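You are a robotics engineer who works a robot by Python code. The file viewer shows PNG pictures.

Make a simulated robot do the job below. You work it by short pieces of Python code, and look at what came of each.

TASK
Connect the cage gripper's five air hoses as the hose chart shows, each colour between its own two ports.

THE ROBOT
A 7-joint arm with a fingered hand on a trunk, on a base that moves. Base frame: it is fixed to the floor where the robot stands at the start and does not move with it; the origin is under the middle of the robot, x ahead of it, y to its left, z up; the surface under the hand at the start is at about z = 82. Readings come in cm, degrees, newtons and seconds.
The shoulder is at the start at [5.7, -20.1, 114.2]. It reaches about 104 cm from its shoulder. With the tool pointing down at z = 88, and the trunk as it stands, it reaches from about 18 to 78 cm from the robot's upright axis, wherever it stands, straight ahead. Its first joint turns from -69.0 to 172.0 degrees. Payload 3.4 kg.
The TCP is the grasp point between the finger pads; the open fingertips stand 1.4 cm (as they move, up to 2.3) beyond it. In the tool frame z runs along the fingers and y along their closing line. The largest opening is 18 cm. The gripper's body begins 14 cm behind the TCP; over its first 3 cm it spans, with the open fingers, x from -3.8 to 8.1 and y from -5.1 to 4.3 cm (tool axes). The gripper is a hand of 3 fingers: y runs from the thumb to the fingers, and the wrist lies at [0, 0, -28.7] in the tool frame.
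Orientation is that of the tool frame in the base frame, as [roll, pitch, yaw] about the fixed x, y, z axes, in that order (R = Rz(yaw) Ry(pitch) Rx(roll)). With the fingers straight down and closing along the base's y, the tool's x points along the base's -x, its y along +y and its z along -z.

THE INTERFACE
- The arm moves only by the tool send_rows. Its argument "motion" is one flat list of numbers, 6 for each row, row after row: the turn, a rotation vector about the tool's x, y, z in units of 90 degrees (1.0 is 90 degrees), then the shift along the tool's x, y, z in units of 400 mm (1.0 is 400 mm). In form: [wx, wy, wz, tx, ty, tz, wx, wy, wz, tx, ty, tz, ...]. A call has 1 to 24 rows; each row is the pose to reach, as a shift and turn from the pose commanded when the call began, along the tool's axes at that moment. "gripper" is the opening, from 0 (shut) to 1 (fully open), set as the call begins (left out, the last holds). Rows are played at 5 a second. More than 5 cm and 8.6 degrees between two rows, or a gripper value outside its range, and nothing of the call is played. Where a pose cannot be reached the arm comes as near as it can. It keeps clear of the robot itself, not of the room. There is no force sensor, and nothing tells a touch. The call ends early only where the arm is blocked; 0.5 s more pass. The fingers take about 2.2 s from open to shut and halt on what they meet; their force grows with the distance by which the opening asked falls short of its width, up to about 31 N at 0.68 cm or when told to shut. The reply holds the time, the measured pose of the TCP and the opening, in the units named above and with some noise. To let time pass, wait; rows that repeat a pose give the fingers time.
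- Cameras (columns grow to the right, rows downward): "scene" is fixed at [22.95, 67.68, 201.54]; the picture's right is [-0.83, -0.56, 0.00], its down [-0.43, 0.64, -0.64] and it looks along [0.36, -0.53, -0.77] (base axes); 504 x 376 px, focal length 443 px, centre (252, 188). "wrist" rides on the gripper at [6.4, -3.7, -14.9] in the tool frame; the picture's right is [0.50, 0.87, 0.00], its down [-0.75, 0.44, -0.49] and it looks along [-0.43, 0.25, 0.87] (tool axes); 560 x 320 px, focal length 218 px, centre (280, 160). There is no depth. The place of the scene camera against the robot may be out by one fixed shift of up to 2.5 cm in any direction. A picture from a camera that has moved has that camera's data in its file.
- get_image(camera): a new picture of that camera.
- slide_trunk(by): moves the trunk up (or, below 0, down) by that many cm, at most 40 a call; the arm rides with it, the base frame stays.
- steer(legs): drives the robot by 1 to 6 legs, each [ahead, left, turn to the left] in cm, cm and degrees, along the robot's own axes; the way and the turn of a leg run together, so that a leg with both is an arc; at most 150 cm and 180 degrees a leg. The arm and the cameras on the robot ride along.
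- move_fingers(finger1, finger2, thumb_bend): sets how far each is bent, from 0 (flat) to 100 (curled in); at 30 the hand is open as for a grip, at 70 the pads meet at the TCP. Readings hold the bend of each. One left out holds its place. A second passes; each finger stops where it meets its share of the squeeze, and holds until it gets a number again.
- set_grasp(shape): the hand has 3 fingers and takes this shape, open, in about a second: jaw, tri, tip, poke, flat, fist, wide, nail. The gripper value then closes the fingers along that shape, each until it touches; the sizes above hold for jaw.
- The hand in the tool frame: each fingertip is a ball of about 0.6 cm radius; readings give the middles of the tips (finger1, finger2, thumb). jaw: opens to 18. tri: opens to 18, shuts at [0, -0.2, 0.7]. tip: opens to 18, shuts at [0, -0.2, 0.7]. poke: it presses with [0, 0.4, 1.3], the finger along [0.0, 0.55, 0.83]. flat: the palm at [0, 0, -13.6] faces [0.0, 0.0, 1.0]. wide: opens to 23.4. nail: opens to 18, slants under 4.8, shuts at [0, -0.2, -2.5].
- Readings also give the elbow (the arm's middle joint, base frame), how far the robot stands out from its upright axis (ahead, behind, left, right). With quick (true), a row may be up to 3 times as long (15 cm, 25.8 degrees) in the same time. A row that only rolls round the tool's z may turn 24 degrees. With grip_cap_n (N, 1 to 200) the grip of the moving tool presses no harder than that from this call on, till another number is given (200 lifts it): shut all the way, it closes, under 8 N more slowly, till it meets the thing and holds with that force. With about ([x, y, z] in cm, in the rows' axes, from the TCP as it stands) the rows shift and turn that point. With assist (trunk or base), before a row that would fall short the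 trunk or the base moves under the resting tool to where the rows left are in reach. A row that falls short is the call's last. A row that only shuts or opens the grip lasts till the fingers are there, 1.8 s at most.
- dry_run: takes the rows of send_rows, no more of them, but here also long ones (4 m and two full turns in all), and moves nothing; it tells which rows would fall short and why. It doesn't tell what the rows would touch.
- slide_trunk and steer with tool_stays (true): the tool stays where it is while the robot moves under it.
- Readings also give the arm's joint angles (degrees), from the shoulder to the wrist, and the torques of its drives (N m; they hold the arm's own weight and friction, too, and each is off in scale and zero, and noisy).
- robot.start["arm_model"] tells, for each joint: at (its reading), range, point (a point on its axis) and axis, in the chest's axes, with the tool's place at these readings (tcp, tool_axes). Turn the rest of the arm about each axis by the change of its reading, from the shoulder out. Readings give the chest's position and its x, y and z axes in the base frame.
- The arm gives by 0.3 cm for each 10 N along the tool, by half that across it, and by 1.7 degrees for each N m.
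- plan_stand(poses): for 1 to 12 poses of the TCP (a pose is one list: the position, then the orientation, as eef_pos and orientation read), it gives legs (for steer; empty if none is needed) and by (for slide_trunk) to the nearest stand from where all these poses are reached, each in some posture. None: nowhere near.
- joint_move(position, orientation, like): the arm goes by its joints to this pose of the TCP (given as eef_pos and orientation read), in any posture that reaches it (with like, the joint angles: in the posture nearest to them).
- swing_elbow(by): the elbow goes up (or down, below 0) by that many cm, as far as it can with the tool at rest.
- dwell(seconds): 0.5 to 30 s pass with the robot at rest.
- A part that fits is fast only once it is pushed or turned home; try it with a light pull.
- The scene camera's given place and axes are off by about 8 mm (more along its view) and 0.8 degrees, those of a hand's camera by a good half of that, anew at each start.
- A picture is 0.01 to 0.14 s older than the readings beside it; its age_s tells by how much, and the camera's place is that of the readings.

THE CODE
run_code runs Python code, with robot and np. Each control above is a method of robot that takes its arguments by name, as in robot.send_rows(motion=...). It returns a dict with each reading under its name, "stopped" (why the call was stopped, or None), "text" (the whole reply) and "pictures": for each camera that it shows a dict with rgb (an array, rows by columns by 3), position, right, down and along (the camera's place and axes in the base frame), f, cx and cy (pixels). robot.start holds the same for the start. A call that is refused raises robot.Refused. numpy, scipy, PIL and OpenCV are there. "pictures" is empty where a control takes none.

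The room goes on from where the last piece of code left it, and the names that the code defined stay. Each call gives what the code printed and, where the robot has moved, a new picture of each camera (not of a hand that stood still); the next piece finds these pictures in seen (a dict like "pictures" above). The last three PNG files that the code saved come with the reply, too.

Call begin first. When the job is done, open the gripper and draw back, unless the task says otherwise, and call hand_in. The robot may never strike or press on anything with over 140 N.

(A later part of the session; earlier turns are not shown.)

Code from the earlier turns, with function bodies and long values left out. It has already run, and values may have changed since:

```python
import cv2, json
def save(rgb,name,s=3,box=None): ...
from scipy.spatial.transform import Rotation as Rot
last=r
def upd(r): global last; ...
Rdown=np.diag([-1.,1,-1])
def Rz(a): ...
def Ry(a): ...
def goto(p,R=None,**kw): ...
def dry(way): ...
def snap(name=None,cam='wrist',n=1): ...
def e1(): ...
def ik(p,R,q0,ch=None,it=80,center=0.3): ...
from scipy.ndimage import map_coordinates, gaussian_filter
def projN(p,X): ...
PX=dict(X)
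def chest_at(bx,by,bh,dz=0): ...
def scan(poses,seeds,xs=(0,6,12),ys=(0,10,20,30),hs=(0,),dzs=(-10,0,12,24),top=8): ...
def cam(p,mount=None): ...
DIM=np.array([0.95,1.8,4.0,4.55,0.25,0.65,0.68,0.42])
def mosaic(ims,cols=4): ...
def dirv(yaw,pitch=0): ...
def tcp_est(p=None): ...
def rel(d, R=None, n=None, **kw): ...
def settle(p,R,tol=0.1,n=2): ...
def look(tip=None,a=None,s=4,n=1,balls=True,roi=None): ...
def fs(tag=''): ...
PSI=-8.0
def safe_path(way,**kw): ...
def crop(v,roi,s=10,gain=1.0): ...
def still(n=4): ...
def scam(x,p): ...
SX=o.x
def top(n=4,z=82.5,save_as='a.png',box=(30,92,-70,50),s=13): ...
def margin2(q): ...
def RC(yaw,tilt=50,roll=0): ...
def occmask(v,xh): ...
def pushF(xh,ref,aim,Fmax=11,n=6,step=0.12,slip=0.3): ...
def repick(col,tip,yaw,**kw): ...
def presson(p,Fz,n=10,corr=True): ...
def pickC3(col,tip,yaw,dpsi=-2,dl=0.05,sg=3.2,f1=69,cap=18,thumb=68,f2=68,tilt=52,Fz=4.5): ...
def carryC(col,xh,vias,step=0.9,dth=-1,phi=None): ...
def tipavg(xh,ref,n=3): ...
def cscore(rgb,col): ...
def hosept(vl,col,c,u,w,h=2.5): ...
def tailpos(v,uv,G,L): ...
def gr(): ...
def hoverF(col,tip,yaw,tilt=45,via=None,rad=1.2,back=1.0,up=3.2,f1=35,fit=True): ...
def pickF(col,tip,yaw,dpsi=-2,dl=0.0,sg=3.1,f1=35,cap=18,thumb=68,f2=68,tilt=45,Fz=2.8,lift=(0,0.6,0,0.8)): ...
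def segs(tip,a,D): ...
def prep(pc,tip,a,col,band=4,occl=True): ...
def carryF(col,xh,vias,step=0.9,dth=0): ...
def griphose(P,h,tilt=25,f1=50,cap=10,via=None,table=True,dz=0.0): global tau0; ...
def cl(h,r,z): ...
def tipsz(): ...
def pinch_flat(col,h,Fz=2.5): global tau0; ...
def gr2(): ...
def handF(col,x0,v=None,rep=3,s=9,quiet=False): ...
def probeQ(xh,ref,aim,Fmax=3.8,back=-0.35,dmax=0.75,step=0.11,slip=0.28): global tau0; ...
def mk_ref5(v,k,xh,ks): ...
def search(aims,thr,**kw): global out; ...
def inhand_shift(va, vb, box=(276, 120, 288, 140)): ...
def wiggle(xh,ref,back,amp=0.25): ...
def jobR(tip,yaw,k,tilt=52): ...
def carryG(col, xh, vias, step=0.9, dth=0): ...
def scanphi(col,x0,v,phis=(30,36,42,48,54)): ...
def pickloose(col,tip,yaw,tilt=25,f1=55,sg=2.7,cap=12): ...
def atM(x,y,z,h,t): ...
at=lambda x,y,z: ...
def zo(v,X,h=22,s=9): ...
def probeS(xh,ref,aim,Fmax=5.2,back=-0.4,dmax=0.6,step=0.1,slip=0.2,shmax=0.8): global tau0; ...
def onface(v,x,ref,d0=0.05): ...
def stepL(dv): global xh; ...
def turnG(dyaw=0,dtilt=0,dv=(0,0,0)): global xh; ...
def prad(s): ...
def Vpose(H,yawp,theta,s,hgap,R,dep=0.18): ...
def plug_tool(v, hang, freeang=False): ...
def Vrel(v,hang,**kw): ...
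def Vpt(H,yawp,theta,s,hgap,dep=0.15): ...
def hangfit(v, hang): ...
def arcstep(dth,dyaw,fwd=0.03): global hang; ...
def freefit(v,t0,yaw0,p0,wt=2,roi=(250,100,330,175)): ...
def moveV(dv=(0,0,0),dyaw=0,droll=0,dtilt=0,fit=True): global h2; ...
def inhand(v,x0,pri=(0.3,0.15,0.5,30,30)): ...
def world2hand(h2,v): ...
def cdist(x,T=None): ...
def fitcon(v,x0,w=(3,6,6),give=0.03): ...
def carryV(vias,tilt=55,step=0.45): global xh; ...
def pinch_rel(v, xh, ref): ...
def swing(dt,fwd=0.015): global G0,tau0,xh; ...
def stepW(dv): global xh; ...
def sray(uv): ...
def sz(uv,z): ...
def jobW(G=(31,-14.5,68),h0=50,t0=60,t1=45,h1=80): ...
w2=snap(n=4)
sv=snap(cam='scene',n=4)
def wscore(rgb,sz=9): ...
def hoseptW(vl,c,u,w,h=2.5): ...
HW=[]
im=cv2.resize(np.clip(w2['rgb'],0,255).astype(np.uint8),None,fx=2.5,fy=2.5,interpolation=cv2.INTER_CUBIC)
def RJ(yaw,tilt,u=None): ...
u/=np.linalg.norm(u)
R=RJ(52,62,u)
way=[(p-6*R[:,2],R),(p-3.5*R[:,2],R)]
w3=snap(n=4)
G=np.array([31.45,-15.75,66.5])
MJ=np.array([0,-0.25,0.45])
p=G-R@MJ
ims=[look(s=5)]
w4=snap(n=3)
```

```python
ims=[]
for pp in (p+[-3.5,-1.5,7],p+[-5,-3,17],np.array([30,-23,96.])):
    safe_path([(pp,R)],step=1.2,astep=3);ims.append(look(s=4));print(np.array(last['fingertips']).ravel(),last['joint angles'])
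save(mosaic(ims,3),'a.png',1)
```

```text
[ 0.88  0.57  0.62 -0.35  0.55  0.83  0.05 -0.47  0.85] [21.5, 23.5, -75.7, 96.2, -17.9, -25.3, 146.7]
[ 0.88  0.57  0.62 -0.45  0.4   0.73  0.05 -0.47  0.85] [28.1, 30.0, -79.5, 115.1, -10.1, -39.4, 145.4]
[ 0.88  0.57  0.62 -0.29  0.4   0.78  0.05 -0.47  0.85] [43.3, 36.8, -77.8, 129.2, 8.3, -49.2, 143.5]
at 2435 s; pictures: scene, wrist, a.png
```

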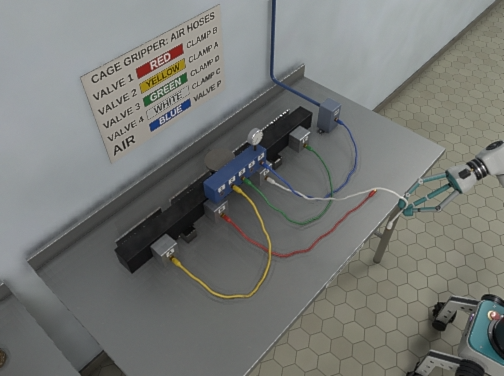

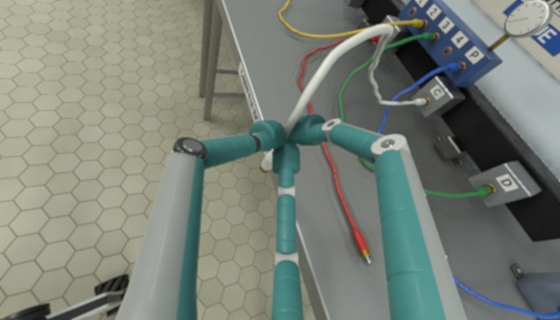

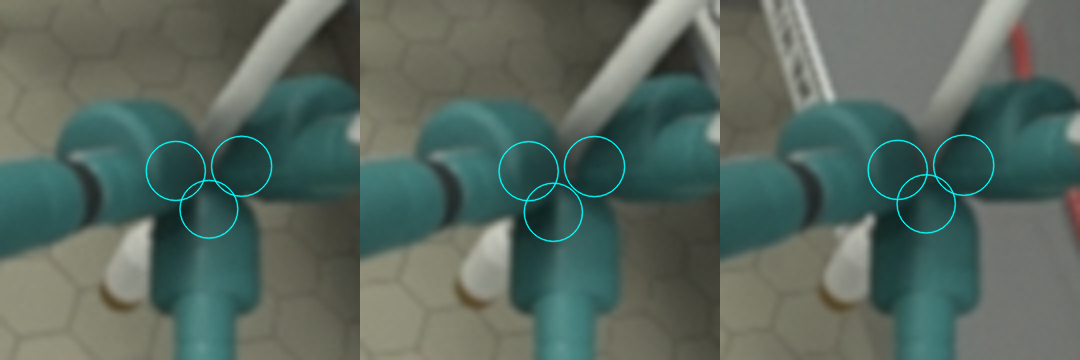

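```python
ims=[]
way=[(np.array([36,-33,98.]),RJ(60,50)),(np.array([44,-43,97.]),RJ(70,38)),(np.array([49,-49,96.]),RJ(78,28))]
print(dry(way+[(np.array([51,-52,91.]),RJ(85,25)),(np.array([51,-48,87.]),RJ(88,25))]))
for w_ in way:
    safe_path([w_],step=1.2,astep=3);ims.append(look(s=4));print(np.array(last['fingertips']).ravel(),last['joint angles'])
save(mosaic(ims,3),'a.png',1)
```

```text
every row is in reach
fingertips at the last pose, as now bent (base frame): [[51.6, -46.9, 86.7], [51.4, -48.0, 86.1], [50.5, -47.7, 86.3]]
[ 0.88  0.57  0.62 -0.29  0.4   0.78  0.05 -0.47  0.85] [69.6, 50.4, -85.2, 126.4, 51.7, -41.8, 116.2]
[ 1.06  0.65  0.69 -0.37  0.5   0.75 -0.03 -0.38  0.71] [82.5, 48.5, -86.0, 103.6, 94.3, -52.4, 71.7]
[ 1.06  0.65  0.69 -0.44  0.47  0.78  0.01 -0.47  0.85] [86.4, 41.4, -85.9, 83.6, 102.4, -67.0, 51.9]
at 2444 s; pictures: scene, wrist, a.png
```

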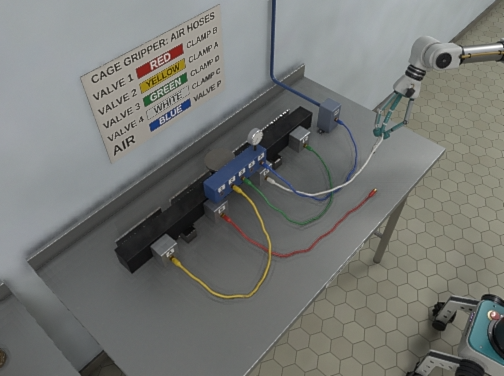

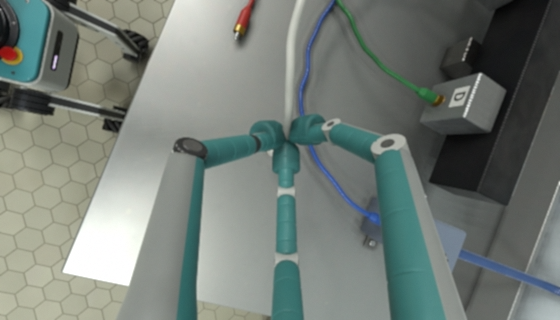

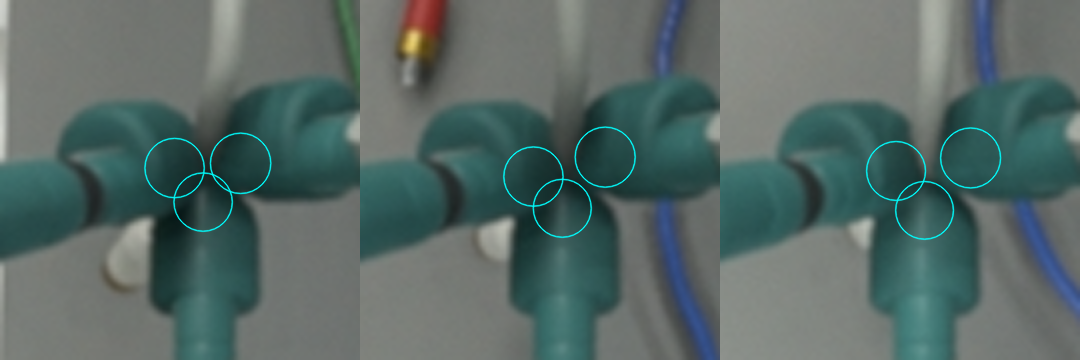

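```python
sv=snap(cam='scene',n=6);w=snap(n=4)
a=cv2.resize(np.clip(sv['rgb'][95:230,255:420]*1.25,0,255).astype(np.uint8),None,fx=6,fy=6,interpolation=cv2.INTER_CUBIC)
sc=scam(SX,sv);pe,Re=tcp_est(w)
for dz in (0,4,8,12):
    u=(projN(sc,pe+Re@np.array([0,0,0.7])-[0,0,dz])-[255,95])*6;cv2.circle(a,(int(u[0]),int(u[1])),4,(255,0,255),1)
save(mosaic([a,crop(w,(240,110,320,200),8,1.2)],2),'a.png',1)
```

```text
at 2444 s; pictures: a.png
```

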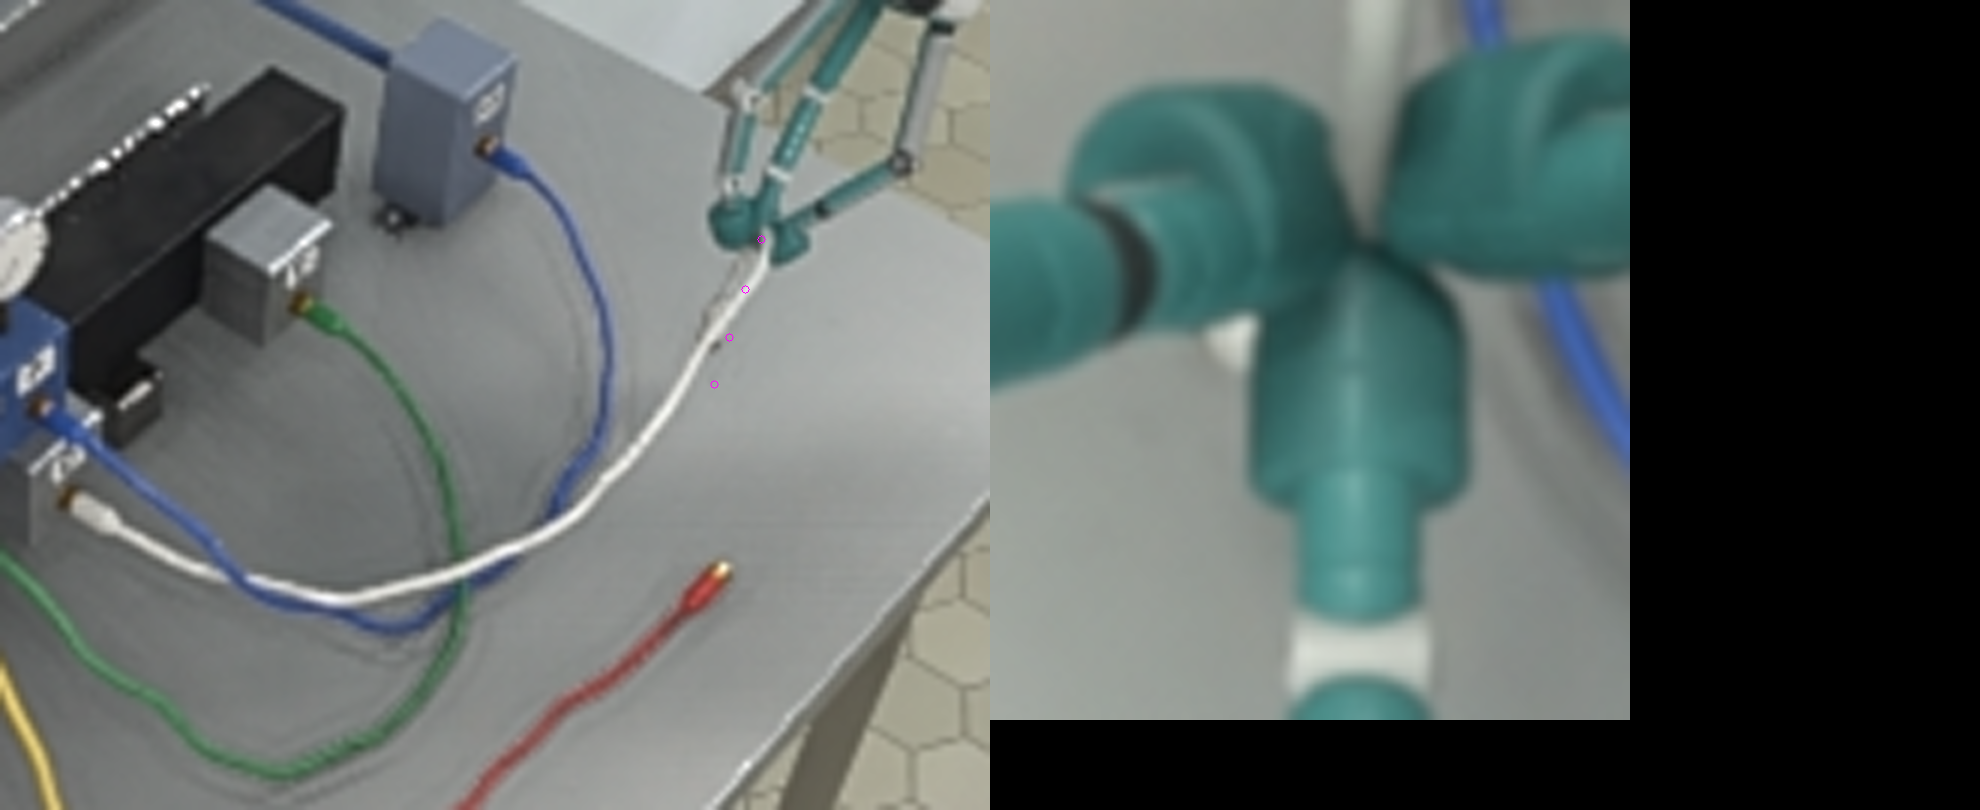

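```python
def tri(obs):
    A=np.zeros((3,3));b=np.zeros(3)
    for c,uv in obs:
        d=c['along']+c['right']*(uv[0]-c['cx'])/c['f']+c['down']*(uv[1]-c['cy'])/c['f'];d/=np.linalg.norm(d);M=np.eye(3)-np.outer(d,d);A+=M;b+=M@c['position']
    return np.linalg.solve(A,b)
def scenez(box=(255,95,420,230),s=6,marks=()):
    sv=snap(cam='scene',n=5);x0,y0,x1,y1=box
    a=cv2.resize(np.clip(sv['rgb'][y0:y1,x0:x1]*1.25,0,255).astype(np.uint8),None,fx=s,fy=s,interpolation=cv2.INTER_CUBIC)
    for P in marks:
        u=(projN(scam(SX,sv),np.array(P,float))-[x0,y0])*s;cv2.circle(a,(int(u[0]),int(u[1])),4,(255,0,255),1)
    return a
safe_path([(np.array([50.5,-56.5,93.3]),RJ(78,22))],step=0.8,astep=2);upd(robot.dwell(seconds=1))
pe,Re=tcp_est();Gp=pe+Re@np.array([0,0,0.7]);print(Gp,last['fingertips'],last['joint angles'])
save(mosaic([scenez(marks=[Gp,Gp-[0,0,4],Gp-[0,0,8],np.r_[Gp[:2],82.1]]),crop(snap(n=3),(240,110,320,200),8,1.2)],2),'a.png',1)
```

```text
[ 50.2  -56.18  92.67] [[1.06, 0.65, 0.69], [-0.44, 0.47, 0.78], [0.01, -0.47, 0.85]] [85.9, 41.0, -87.2, 75.1, 101.6, -72.1, 44.6]
at 2448 s; pictures: scene, wrist, a.png
```

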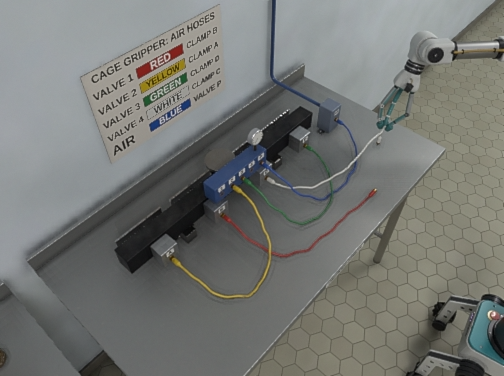

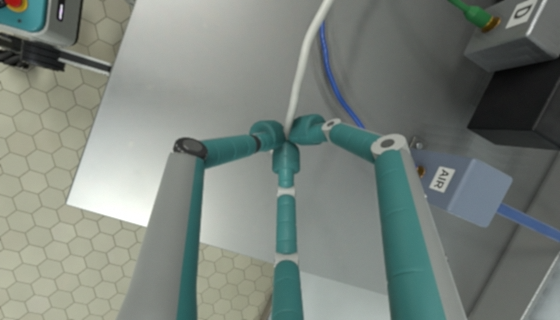

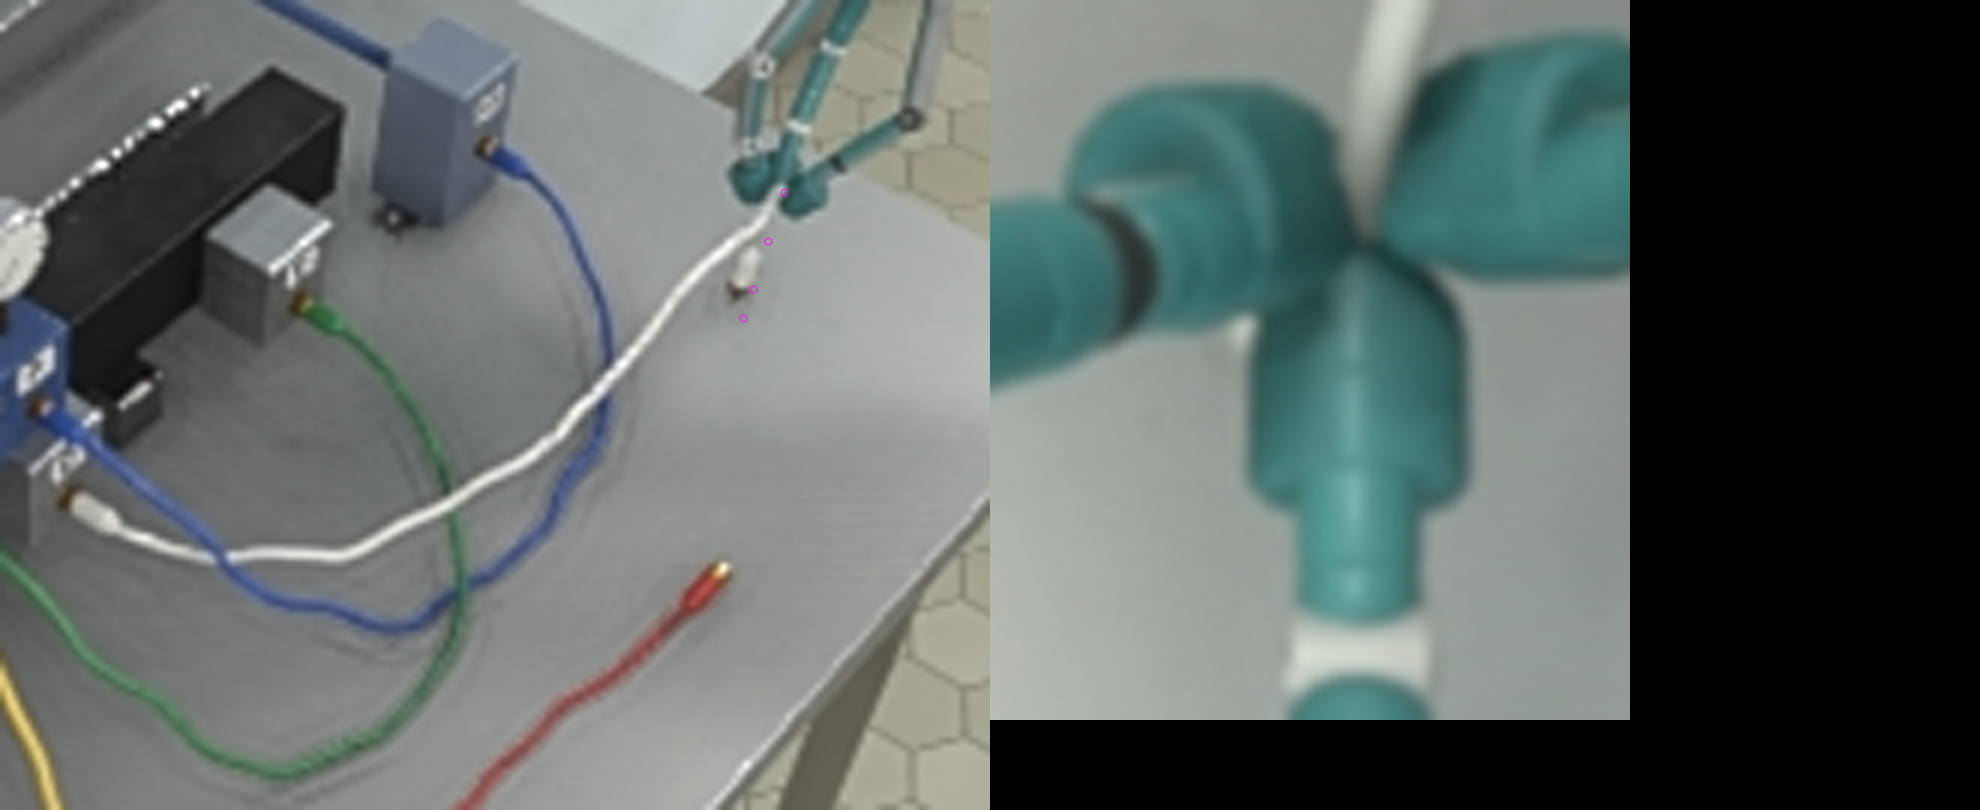

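```python
ims=[];hd=dirv(93)
rel([0,0,-1.3],step=0.4)
for da,dz in [(1.3,-0.4),(1.3,-0.85),(1.1,-1.15),(0.8,-1.2)]:
    rel(da*hd+[0,0,dz],step=0.4);ims.append(scenez((345,110,405,175),6))
pe,Re=tcp_est();print(pe+Re@np.array([0,0,0.7]),last['joint angles'])
save(mosaic(ims,4),'a.png',1)
```

```text
[ 50.04 -51.72  87.94] [83.1, 37.5, -89.8, 75.7, 99.2, -66.5, 47.9]
at 2456 s; pictures: scene, wrist, a.png
```

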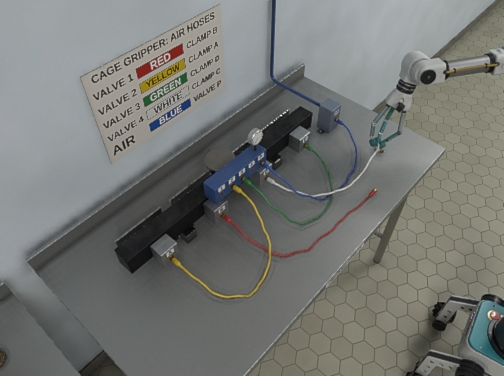

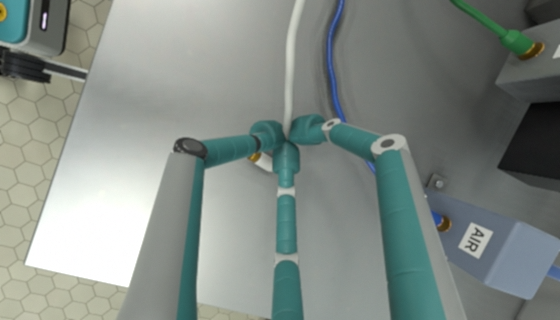

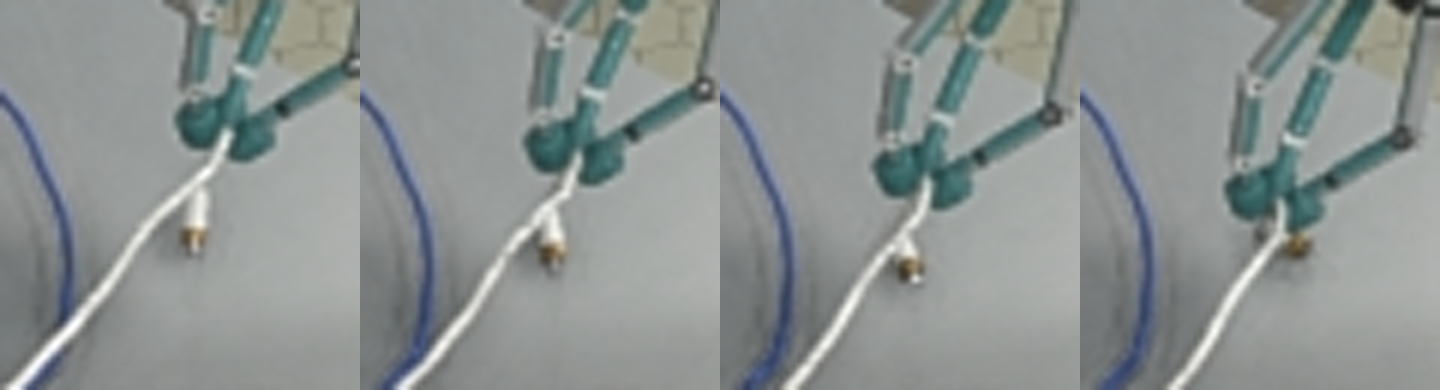

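```python
w=snap(n=6);sv=snap(cam='scene',n=8);sc=scam(SX,sv)
a=cv2.resize(np.clip(sv['rgb'][130:170,360:400]*1.25,0,255).astype(np.uint8),None,fx=16,fy=16,interpolation=cv2.INTER_CUBIC)
b=crop(w,(235,135,299,199),10,1.2)
save(mosaic([a,b],2),'a.png',1)
def onz(c,uv,z):
    d=c['along']+c['right']*(uv[0]-c['cx'])/c['f']+c['down']*(uv[1]-c['cy'])/c['f'];return c['position']+d*(z-c['position'][2])/d[2]
print(onz(cam(w),(256,157),82.7),onz(cam(w),(272,168),83),onz(sc,(381,151),82.7))
```

```text
[ 48.81 -54.15  82.7 ] [ 50.71 -54.83  83.  ] [ 48.82 -54.63  82.7 ]
at 2456 s; pictures: a.png
```

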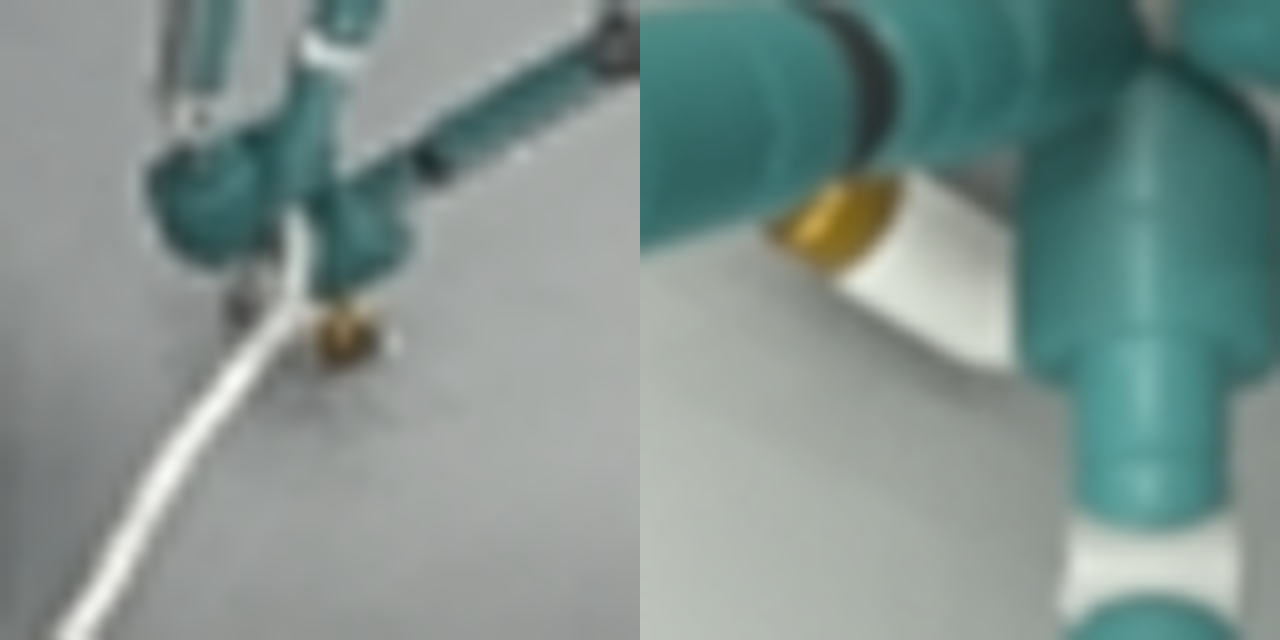

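```python
ims=[]
def Gnow():
    pe,Re=tcp_est();return pe+Re@np.array([0,0,0.7])
def Gto(P,step=0.5): rel(np.array(P,float)-Gnow(),step=step)
Gto((50,-53,94.2),0.6);Gto((50,-56.3,94.2),0.6);upd(robot.dwell(seconds=1.5));g=Gnow();print(g)
sv=snap(cam='scene',n=8);sc=scam(SX,sv)
a=scenez((360,115,400,160),14,marks=[g,g-[0,0,6],g-[0,0,9.5],np.r_[g[:2],82.1]])
save(mosaic([a,crop(snap(n=3),(240,110,320,200),7,1.2)],2),'a.png',1)
```

```text
[ 50.02 -56.37  94.32]
at 2462 s; pictures: scene, wrist, a.png
```

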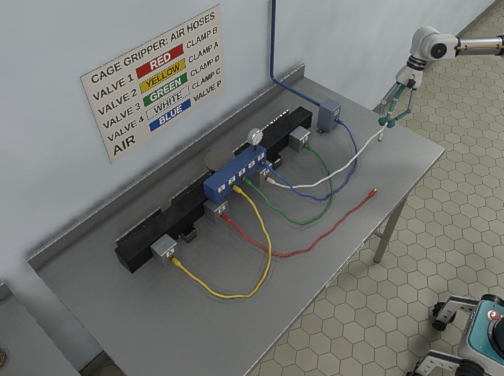

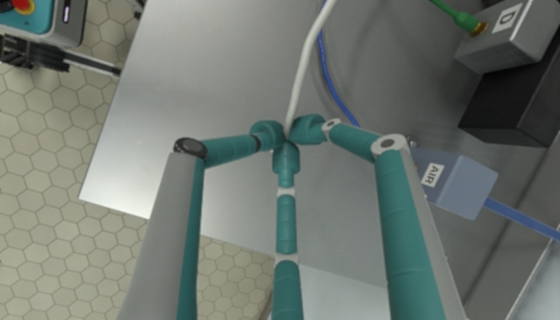

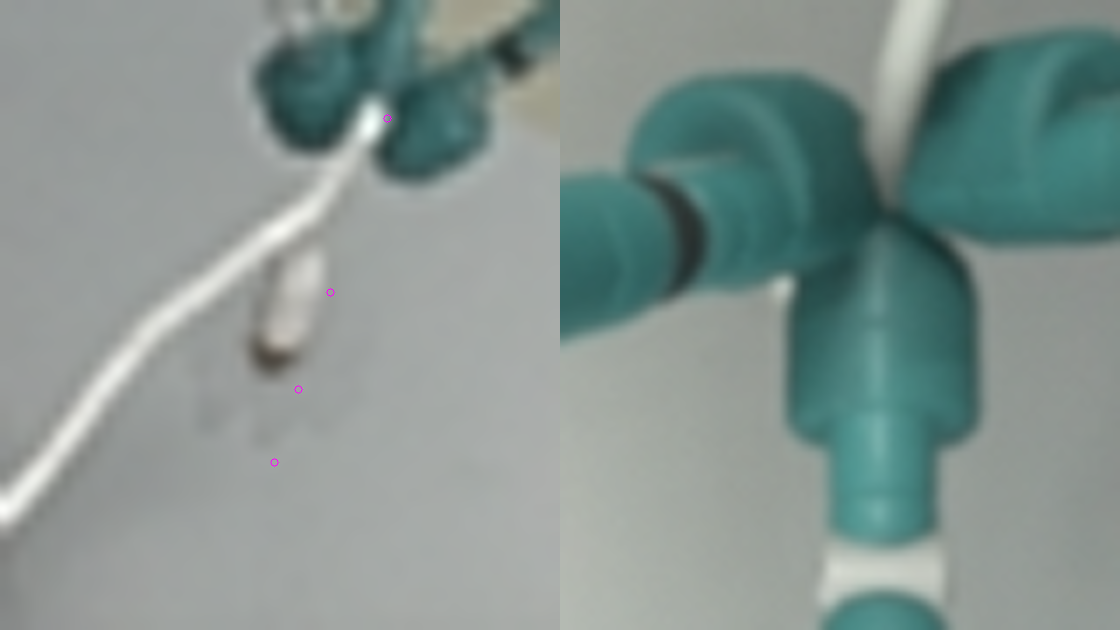

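```python
w=snap(n=3)
for uv in ((275,149),(277,147),(279,145)): print(tri([(sc,(379.4+0.7,140.4)),(cam(w),uv)])-g)
for z in (84,85,86,87): print(z,onz(sc,(379.4+0.7,140.4),z)-g)
```

```text
[ 1.19 -1.44 -9.96]
[ 1.22 -1.1  -9.63]
[ 1.24 -0.78 -9.31]
84 [  1.07  -1.79 -10.32]
85 [ 0.84 -0.72 -9.32]
86 [ 0.61  0.36 -8.32]
87 [ 0.38  1.43 -7.32]
at 2462 s; pictures: none, as the robot has not moved
```

```python
ims=[];Gto((50,-56.5,93.25),0.3);hd=dirv(97)
for da,dz in [(1.3,-0.55),(1.2,-0.65),(1.1,-0.9),(0.9,-1.15),(0.8,-1.2)]:
    rel(da*hd+[0,0,dz],step=0.35);ims.append(scenez((355,120,405,175),6))
print(Gnow())
save(mosaic(ims,5),'a.png',1)
```

```text
[ 49.32 -51.25  88.69]
at 2470 s; pictures: scene, wrist, a.png
```

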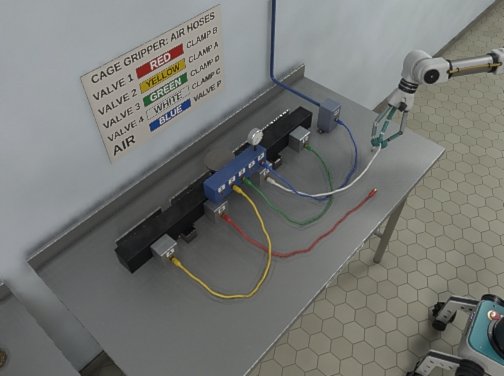

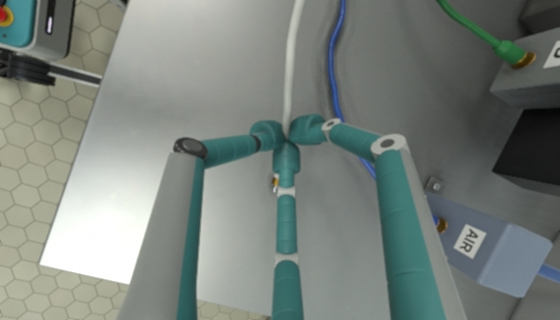

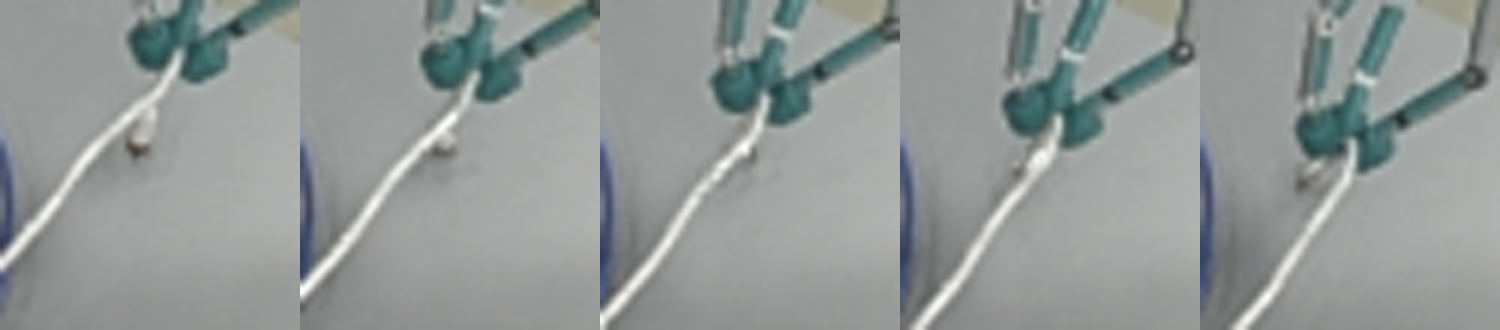

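```python
ims=[];hd=dirv(93)
for da,dz in [(1.4,-0.7),(1.3,-1.0),(1.0,-1.2),(0.6,-1.0)]:
    rel(da*hd+[0,0,dz],step=0.35);ims.append(crop(snap(n=2),(235,110,335,240),3,1.1))
print(Gnow())
upd(robot.send_rows(motion=[0]*18,gripper=0.1));ims.append(crop(snap(n=2),(235,110,335,240),3,1.1))
upd(robot.send_rows(motion=[0]*12,gripper=0.2));rel([0,0,3],step=0.6);ims.append(crop(snap(n=2),(235,110,335,240),3,1.1))
save(mosaic(ims,6),'a.png',1)
```

```text
[ 49.06 -46.88  84.85]
at 2482 s; pictures: scene, wrist, a.png
```

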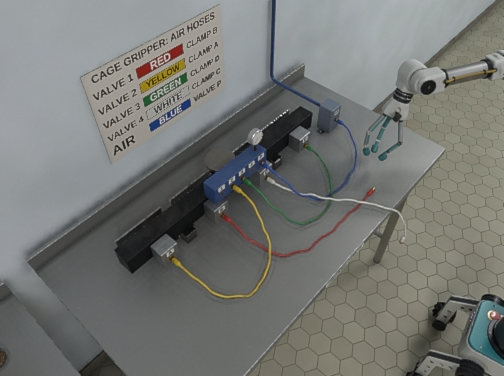

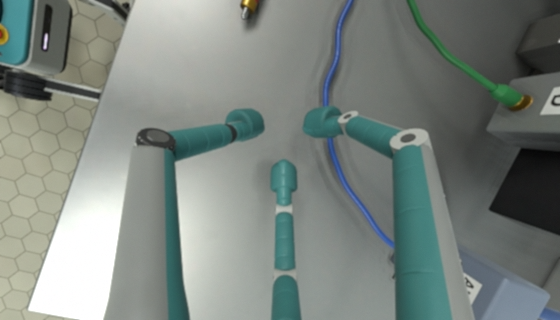

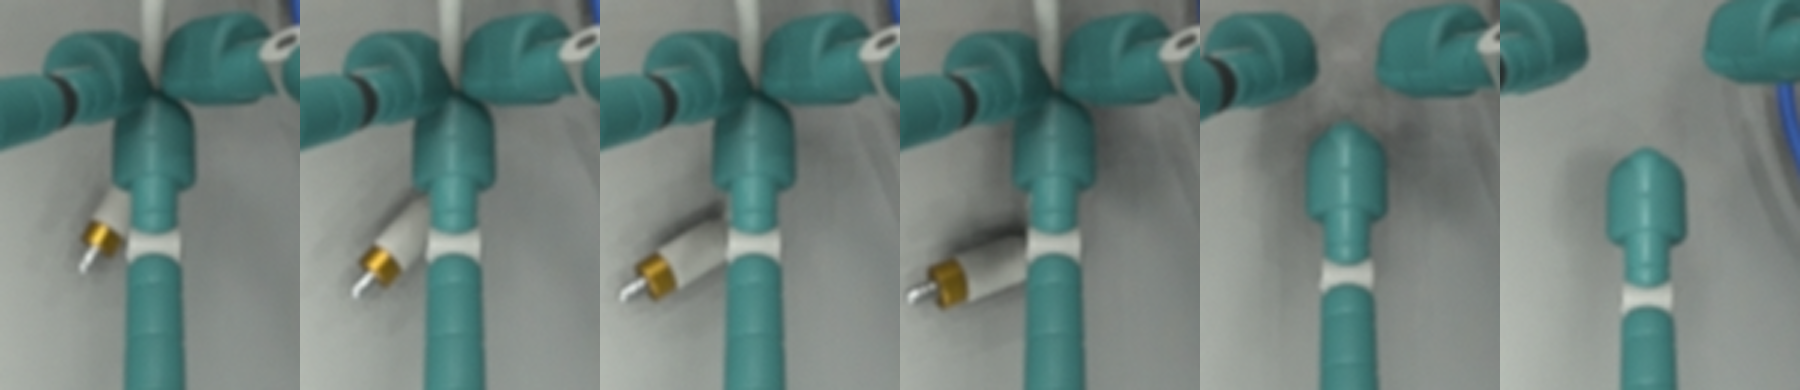

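```python
safe_path([(np.array([46,-46,98.]),RJ(70,35)),(np.array([30,-46,96.]),RJ(60,45)),(np.array([24,-42,84.]),RJ(55,48))],step=1.5,astep=4)
upd(robot.send_rows(motion=[0]*12,gripper=0.5));upd(robot.dwell(seconds=1));w1=snap(n=4);sv=snap(cam='scene',n=6)
top(box=(25,85,-65,35),s=11,save_as='b.png')
save(mosaic([scenez((340,170,430,260),7),cv2.resize(np.clip(w1['rgb'],0,255).astype(np.uint8),None,fx=2,fy=2,interpolation=cv2.INTER_CUBIC)],2),'a.png',1)
```

```text
at 2494 s; pictures: scene, wrist, b.png
```

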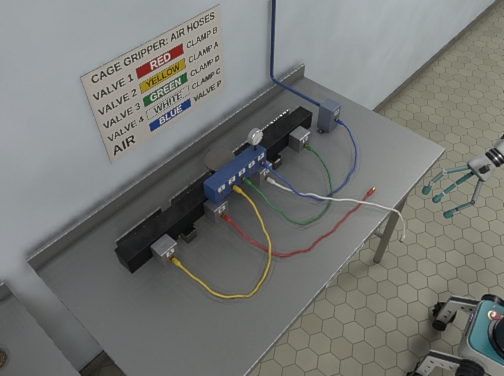

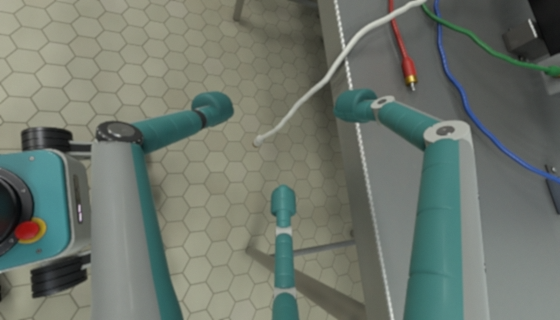

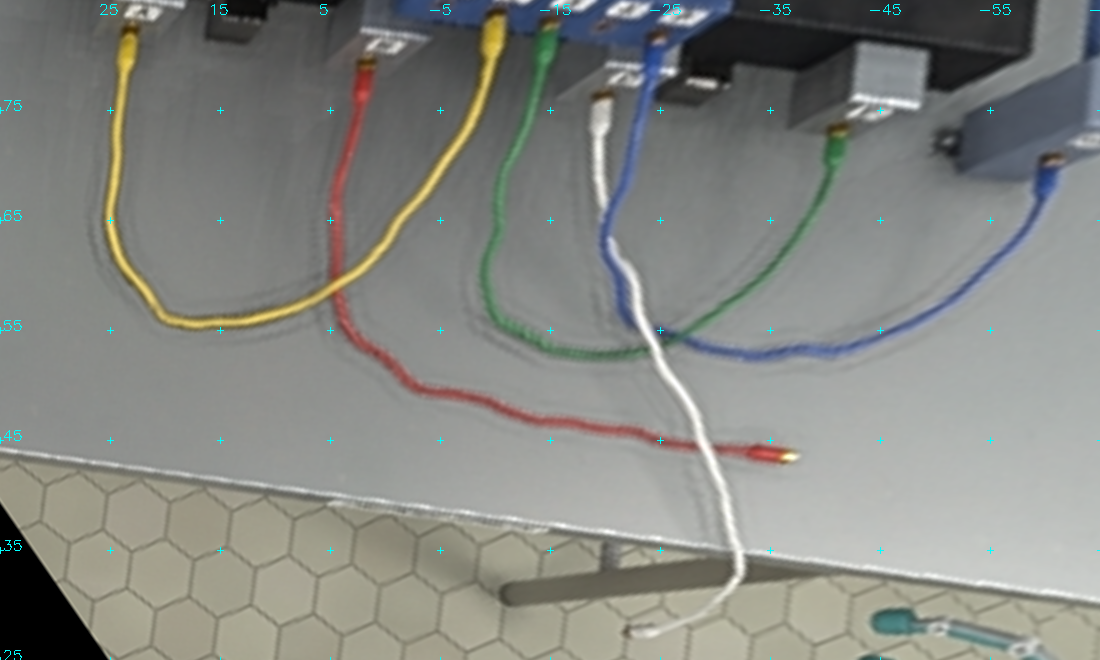

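```python
sc=scam(SX,sv)
a=cv2.resize(np.clip(sv['rgb'][220:250,390:420]*1.25,0,255).astype(np.uint8),None,fx=20,fy=20,interpolation=cv2.INTER_CUBIC)
save(mosaic([a,crop(w1,(240,115,290,165),12,1.2)],2),'a.png',1)
print(tri([(sc,(403,239)),(cam(w1),(258.5,141))]))
for z in (80,77,74,71,68): print(hoseptW([w1,sv],[30.5,-33,z],[1,0,0],[0,1,0],h=3.5))
```

```text
[ 28.05 -36.2   65.76]
(array([ 32.8 , -34.05,  80.  ]), np.float64(1.4783296782593678))
(array([ 31.1, -34.9,  77. ]), np.float64(0.7864879050612568))
(array([ 29.9, -35.9,  74. ]), np.float64(0.5205634360573107))
(array([ 28.95, -36.5 ,  71.  ]), np.float64(0.5014782778230552))
(array([ 27.95, -36.2 ,  68.  ]), np.float64(0.5909907655205625))
at 2494 s; pictures: a.png
```

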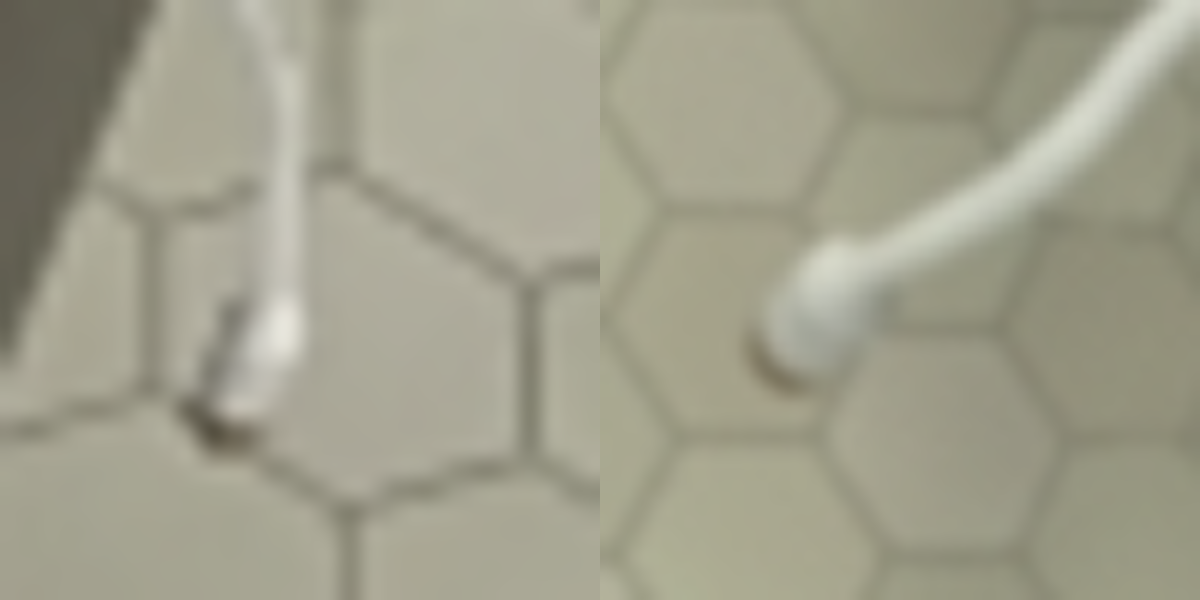

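```python
print(DIM)
def RR(az,tau,rho): return Rz(az)@Ry(-tau)@Rz(rho)@Rz(-150)@Rdown
def jobA(az0=0,phi=62):
    P0=np.array([28,-36.3,66.8]);t0=90-phi
    W=[(P0+[-7,0,8],RR(az0,t0,180)),(P0,RR(az0,t0,180)),(P0+[-3,0,14],RR(az0,t0,180)),((33,-40,93),RR(az0-5,30,210)),((44,-44,97),RR(-15,32,260)),((54,-32,99),RR(-15,42,320)),((56,-14,98),RR(0,55,360)),(PX['4']-10*e1()+[0,0,1],RC(PSI,phi)),(PX['4']-3*e1()+[0,0,0.5],RC(PSI,68))]
    return [(np.array(p,float),R) for p,R in W]
seeds=[[38,12,34,57,-52,-58,115],[25,48,12,68,72,-63,16],[5,48,23,127,47,-91,77],[20,23,-60,130,8,-60,83]]
seeds=[s[:6]+[s[6]+d] for s in seeds for d in (-180,180)]
res=scan(jobA(),seeds,xs=(-22,-12,-3),ys=(-20,0,15,30),dzs=(-10,),top=8)
```

```text
[0.95 1.7  3.66 4.53 0.25 0.62 0.66 0.38]
8 (-3, 30, 0, -10) [  58.47  106.11 -117.23   94.48  -15.28   10.07  -22.43] [  41.87   60.13  -31.06   99.43 -151.22   49.16  -77.55] [ -7.78 -27.89 119.29] [ 15.13 -22.77 102.26]
5 (-3, 30, 0, -10) [ 87.44  30.22 121.58  87.27 -62.6  -76.37 111.23] [114.9  -17.83 126.3   99.7  -27.16 -55.11 -52.27] [ 31.41 -12.02 112.24] [ 34.96  19.02 129.28]
5 (-3, 30, 0, -10) [ 86.43  29.58 120.89  87.36 -61.59 -77.38 111.78] [114.9  -17.83 126.3   99.7  -27.16 -55.11 -52.27] [ 31.57 -11.68 111.7 ] [ 34.96  19.02 129.28]
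5 (-3, 30, 0, -10) [ 85.63  29.08 120.33  87.44 -60.79 -78.17 112.22] [114.9  -17.83 126.3   99.7  -27.16 -55.11 -52.27] [ 31.69 -11.42 111.26] [ 34.96  19.02 129.28]
5 (-3, 30, 0, -10) [ 83.78  27.95 119.03  87.63 -58.93 -79.99 113.29] [114.9  -17.83 126.3   99.7  -27.16 -55.11 -52.27] [ 31.91 -10.81 110.24] [ 34.96  19.02 129.28]
3 (-22, 30, 0, -10) [ 80.72  16.97 112.12  68.05 -57.22 -70.31 141.52] [ 59.29   0.11  18.07  54.96  -5.3  -43.36  49.01] [ 15.84  -4.38 108.26] [15.    8.63 98.23]
3 (-22, 30, 0, -10) [ 80.79  17.   112.21  68.04 -57.31 -70.25 141.48] [ 59.29   0.1   18.07  54.96  -5.3  -43.36  49.  ] [ 15.84  -4.4  108.3 ] [15.    8.63 98.23]
3 (-22, 30, 0, -10) [ 80.85  17.03 112.29  68.03 -57.4  -70.19 141.44] [ 59.29   0.1   18.07  54.96  -5.3  -43.36  49.  ] [ 15.85  -4.42 108.33] [15.    8.63 98.23]
at 2494 s; pictures: none, as the robot has not moved
```

```python
print(robot.start['arm_model']['range'])
def track2(poses,bases,q0,n=2):
    q=np.array(q0,float);q,e=ik(poses[0][0],poses[0][1],q,chest_at(*bases[0]),it=60);out=[q];worst=margin2(q);err=e
    for (pa,Ra),(pb,Rb),ba,bb in zip(poses,poses[1:],bases,bases[1:]):
        if err>0.5: return out,0,err
        rv=Rot.from_matrix(Ra.T@Rb).as_rotvec()
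        for i in range(1,n+1):
            b=np.array(ba)+(np.array(bb)-np.array(ba))*i/n
            q,e=ik(pa+(pb-pa)*i/n,Ra@Rot.from_rotvec(rv*i/n).as_matrix(),q,chest_at(*b),it=22);worst=min(worst,margin2(q));err=max(err,e)
        out.append(q)
    return out,worst,err
import time;t0=time.time()
# port phase, then grab phase on their own
J=jobA()
rp=scan(J[6:],[[38,12,34,57,-52,-58,115],[25,48,12,68,72,-63,16]],xs=(-20,-10,0),ys=(-20,0,20,35,50),dzs=(0,),top=8)
for az in (0,-30,30):
    print(az);rg=scan(jobA(az)[:4],[[25,48,12,68,72,-63,196],[20,23,-60,110,8,-60,-97],[38,12,34,57,-52,-58,-65]],xs=(-30,-20,-10),ys=(-40,-20,0,20),dzs=(0,),top=5)
print(time.time()-t0)
```

```text
[[-66.0, 170.0], [-23.0, 147.0], [-147.0, 147.0], [2.0, 144.0], [-164.0, 164.0], [-115.0, 115.0], [-172.0, 172.0]]
34 (0, 50, 0, 0) [  8.24  36.32  16.07 102.57  34.22 -54.32  62.31] [ 17.54  34.6    9.94  89.13  33.67 -42.75  57.94] [ 9.36  6.29 96.27] [14.43  7.47 96.9 ]
32 (0, 50, 0, 0) [  6.09  40.37  13.31 102.65  34.69 -51.08  67.06] [ 16.47  37.49   7.02  89.13  33.69 -40.45  61.97] [ 8.13  4.32 97.68] [13.62  6.05 97.73]
32 (-10, 35, 0, 0) [ 22.96  23.14  -1.18  97.9   11.97 -57.44  73.09] [ 30.17  21.45  -4.13  82.04  10.16 -42.59  72.18] [ 8.7  -0.3  94.39] [12.79  0.89 96.2 ]
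32 (-10, 35, 0, 0) [ 22.27  29.73  -7.22  98.1   12.99 -55.    81.3 ] [ 29.94  24.76  -8.17  82.03  10.11 -41.39  77.39] [ 7.64 -3.97 95.87] [12.28 -0.96 96.79]
30 (-10, 50, 0, 0) [ 27.06  32.64   7.33  83.7   30.9  -51.85  56.89] [ 37.09  30.9    1.83  66.21  33.8  -37.71  50.26] [ 9.49  8.66 98.51] [ 14.53   9.89 101.23]
29 (-20, 20, 0, 0) [ 37.56  14.86 -20.75  80.36  -3.24 -54.03  90.66] [ 45.13  11.06 -20.51  59.53  -9.24 -36.27  93.69] [ 7.27 -9.05 97.62] [ 11.17  -6.56 100.74]
29 (-20, 20, 0, 0) [ 37.08  11.68 -16.66  80.08  -4.57 -54.1   86.47] [ 44.99  10.11 -18.82  59.46  -9.56 -36.23  92.04] [ 7.32 -7.17 97.15] [ 11.2   -6.03 100.64]
27 (-10, 50, 0, 0) [ 25.05  40.47  -1.48  84.16  33.5  -46.35  66.54] [ 36.31  36.03  -6.72  66.52  35.46 -33.73  58.41] [  7.38   4.86 100.57] [ 13.23   7.41 102.26]
0
36 (-30, 20, 0, 0) [  13.29   55.35  -28.55   79.43   53.19  -44.53 -110.8 ] [  37.36   74.3   -37.87   92.8    67.68  -61.09 -130.43] [-19.82 -30.98 104.1 ] [-18.06 -36.71 117.69]
29 (-20, 20, 0, 0) [ -13.39   56.93   -7.93   94.81   48.26  -43.68 -108.21] [ -22.31   75.28   20.5   109.41   65.72  -62.4  -129.03] [-19.73 -32.17 104.71] [-18.08 -37.66 117.02]
27 (-30, 20, 0, 0) [  19.85   61.35  -43.67   79.86   56.62  -37.69 -104.11] [  41.51   75.72  -43.78   92.9    68.96  -59.24 -129.61] [-18.69 -32.91 107.55] [-18.07 -36.95 118.76]
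27 (-10, 20, 0, 0) [ 69.79   7.88 119.48  89.97 -39.15 -76.98 122.14] [103.45   7.57 107.39 101.32 -68.29 -77.44 100.41] [ 27.26  -8.35 110.74] [ 29.91  -8.41 133.04]
26 (-20, 20, 0, 0) [ 72.11   5.37 116.8   77.99 -43.65 -67.13 134.71] [ 98.73   2.76 105.33  88.52 -66.69 -74.03 116.9 ] [ 18.2   -6.76 112.17] [ 20.89  -5.26 130.14]
-30
39 (-30, 20, 0, 0) [ 15.88  52.88 -35.74  82.34  30.31 -52.89 -63.57] [ 42.84  69.33 -44.89  96.09  49.24 -73.35 -91.17] [-18.64 -29.76 102.88] [-15.24 -35.42 115.89]
37 (-30, 20, 0, 0) [ 10.43  34.87  -8.15  80.36  19.93 -62.72 -84.85] [ 37.54  66.34 -36.41  95.76  46.75 -76.33 -93.82] [-19.19 -21.84  95.22] [-15.12 -34.7  113.8 ]
26 (-20, 20, 0, 0) [ -8.25  35.76   1.8   96.76  19.35 -63.5  -83.46] [ -5.61  83.09  -5.65 114.02  50.61 -67.51 -82.72] [-19.39 -22.73  94.91] [-14.77 -38.34 120.88]
25 (-20, 20, 0, 0) [ -9.68  51.02 -12.37  97.57  23.71 -55.74 -66.03] [ -2.94  87.83 -11.94 114.19  52.05 -63.2  -79.42] [-19.02 -29.65 101.3 ] [-14.36 -38.6  123.82]
25 (-30, 0, 0, 0) [ 17.99  41.82 -45.11  95.89  14.22 -70.18 -45.89] [ 57.36  60.87 -65.86 112.96  43.09 -86.95 -65.94] [-16.54 -44.18  97.87] [ -8.95 -52.43 115.32]
30
29 (-30, 0, 0, 0) [  22.59   56.77  -49.11   93.6    56.32  -43.21 -121.06] [  51.36   72.62  -55.43  107.55   74.53  -59.51 -142.75] [-17.03 -51.07 105.37] [-15.44 -56.15 118.54]
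29 (-30, 0, 0, 0) [  31.08   60.42  -62.72   93.75   57.69  -37.37 -115.92] [  56.07   73.55  -61.33  107.6    75.42  -57.74 -142.23] [-15.43 -52.27 108.23] [-15.35 -56.32 119.56]
28 (-30, -40, 0, 0) [ 31.01  19.49 -66.87  92.48  18.75 -64.29 -84.54] [ 69.39  33.64 -81.73 114.62  47.02 -76.14 -93.95] [ -7.78 -70.31  94.36] [  4.23 -78.97 113.87]
28 (-30, -40, 0, 0) [ 35.91  22.03 -74.1   92.91  21.01 -61.94 -78.67] [ 70.51  33.88 -83.06 114.68  47.42 -75.32 -93.26] [ -5.69 -71.84  96.28] [  4.37 -79.11 114.45]
25 (-30, 20, 0, 0) [ 63.64  15.24 100.07  42.36 -43.3  -73.3  136.91] [ 91.05  14.16  98.81  53.89 -64.69 -85.22 113.74] [  4.6  -13.46 108.71] [  9.3  -12.8  125.39]
18.234306812286377
at 2494 s; pictures: none, as the robot has not moved
```

```python
def jobA(az0=-15,phi=62):
    P0=np.array([28,-36.3,66.8]);t0=90-phi
    W=[(P0+[-7,0,8],RR(az0,t0,180)),(P0,RR(az0,t0,180)),(P0+[-3,0,12],RR(az0,t0+4,175)),((29,-30,90),RR(az0,36,150)),((38,-16,94),RR(-10,40,100)),((48,-7,97),RR(-8,46,50)),((58,-7,98),RR(-8,55,10)),(PX['4']-10*e1()+[0,0,1],RC(PSI,phi)),(PX['4']-3*e1()+[0,0,0.5],RC(PSI,68))]
    return [(np.array(p,float),R) for p,R in W]
res=scan(jobA(),[[13,55,-28,80,50,-45,-100],[10,35,-8,80,20,-62,-85]],xs=(-30,-25,-20),ys=(12,20,28),dzs=(-8,0,8),top=6)
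for q_ in res[0][2]: print(q_.round())
print(last['trunk travel left (down, up)'],last['chest position'])
```

```text
23 (-25, 28, 0, -8) [ -1.99  63.42 -10.67  90.06  50.99 -50.99 -95.02] [ 60.69  18.16 -29.81  45.81   9.25 -33.26  87.49] [-20.25 -26.32 100.27] [ 11.03  -2.79 101.57]
23 (-25, 28, 0, -8) [ -1.88  64.03 -11.47  90.09  51.27 -50.42 -94.48] [ 60.69  18.17 -29.82  45.81   9.25 -33.26  87.49] [-20.21 -26.49 100.6 ] [ 11.03  -2.79 101.57]
21 (-25, 20, 0, 0) [ -0.6   53.36 -17.89  90.07  35.91 -49.19 -86.47] [ 56.22   7.99 -23.93  37.72 -10.76 -25.96  97.82] [-20.12 -30.47 102.33] [ 10.75  -4.36 106.44]
20 (-25, 20, 0, 0) [  4.02  61.58 -31.68  90.29  37.24 -42.5  -76.21] [ 56.24   8.15 -24.39  37.75 -10.63 -25.97  98.17] [-18.71 -33.22 106.52] [ 10.75  -4.45 106.44]
19 (-20, 28, 0, 0) [  -9.9    54.58   -4.71   86.39   45.37  -45.81 -100.5 ] [ 46.19  15.71 -16.5   57.29   1.13 -33.1   83.3 ] [-18.62 -23.37 103.47] [ 11.19  -1.83 101.82]
19 (-20, 28, 0, 0) [ -9.96  55.63  -5.95  86.44  45.7  -44.88 -99.38] [ 46.19  15.72 -16.51  57.29   1.13 -33.1   83.32] [-18.55 -23.74 103.98] [ 11.19  -1.84 101.82]
[ -24.   58.   22.  107.   51.  -66. -100.]
[ -2.  63. -11.  90.  51. -51. -95.]
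[-25.  66.  20. 107.  53. -59. -88.]
[-14.  68.  19. 118.  52. -72. -55.]
[ 30.  68. -26. 121.  45. -76.   9.]
[ 48.  50. -40. 110.  34. -80.  58.]
[ 50.  37. -36.  92.  21. -69.  89.]
[ 52.  27. -31.  71.  14. -52.  91.]
[ 61.  18. -30.  46.   9. -33.  87.]
[-36.9, 17.3] [-20.36, -37.31, 126.17]
at 2494 s; pictures: none, as the robot has not moved
```

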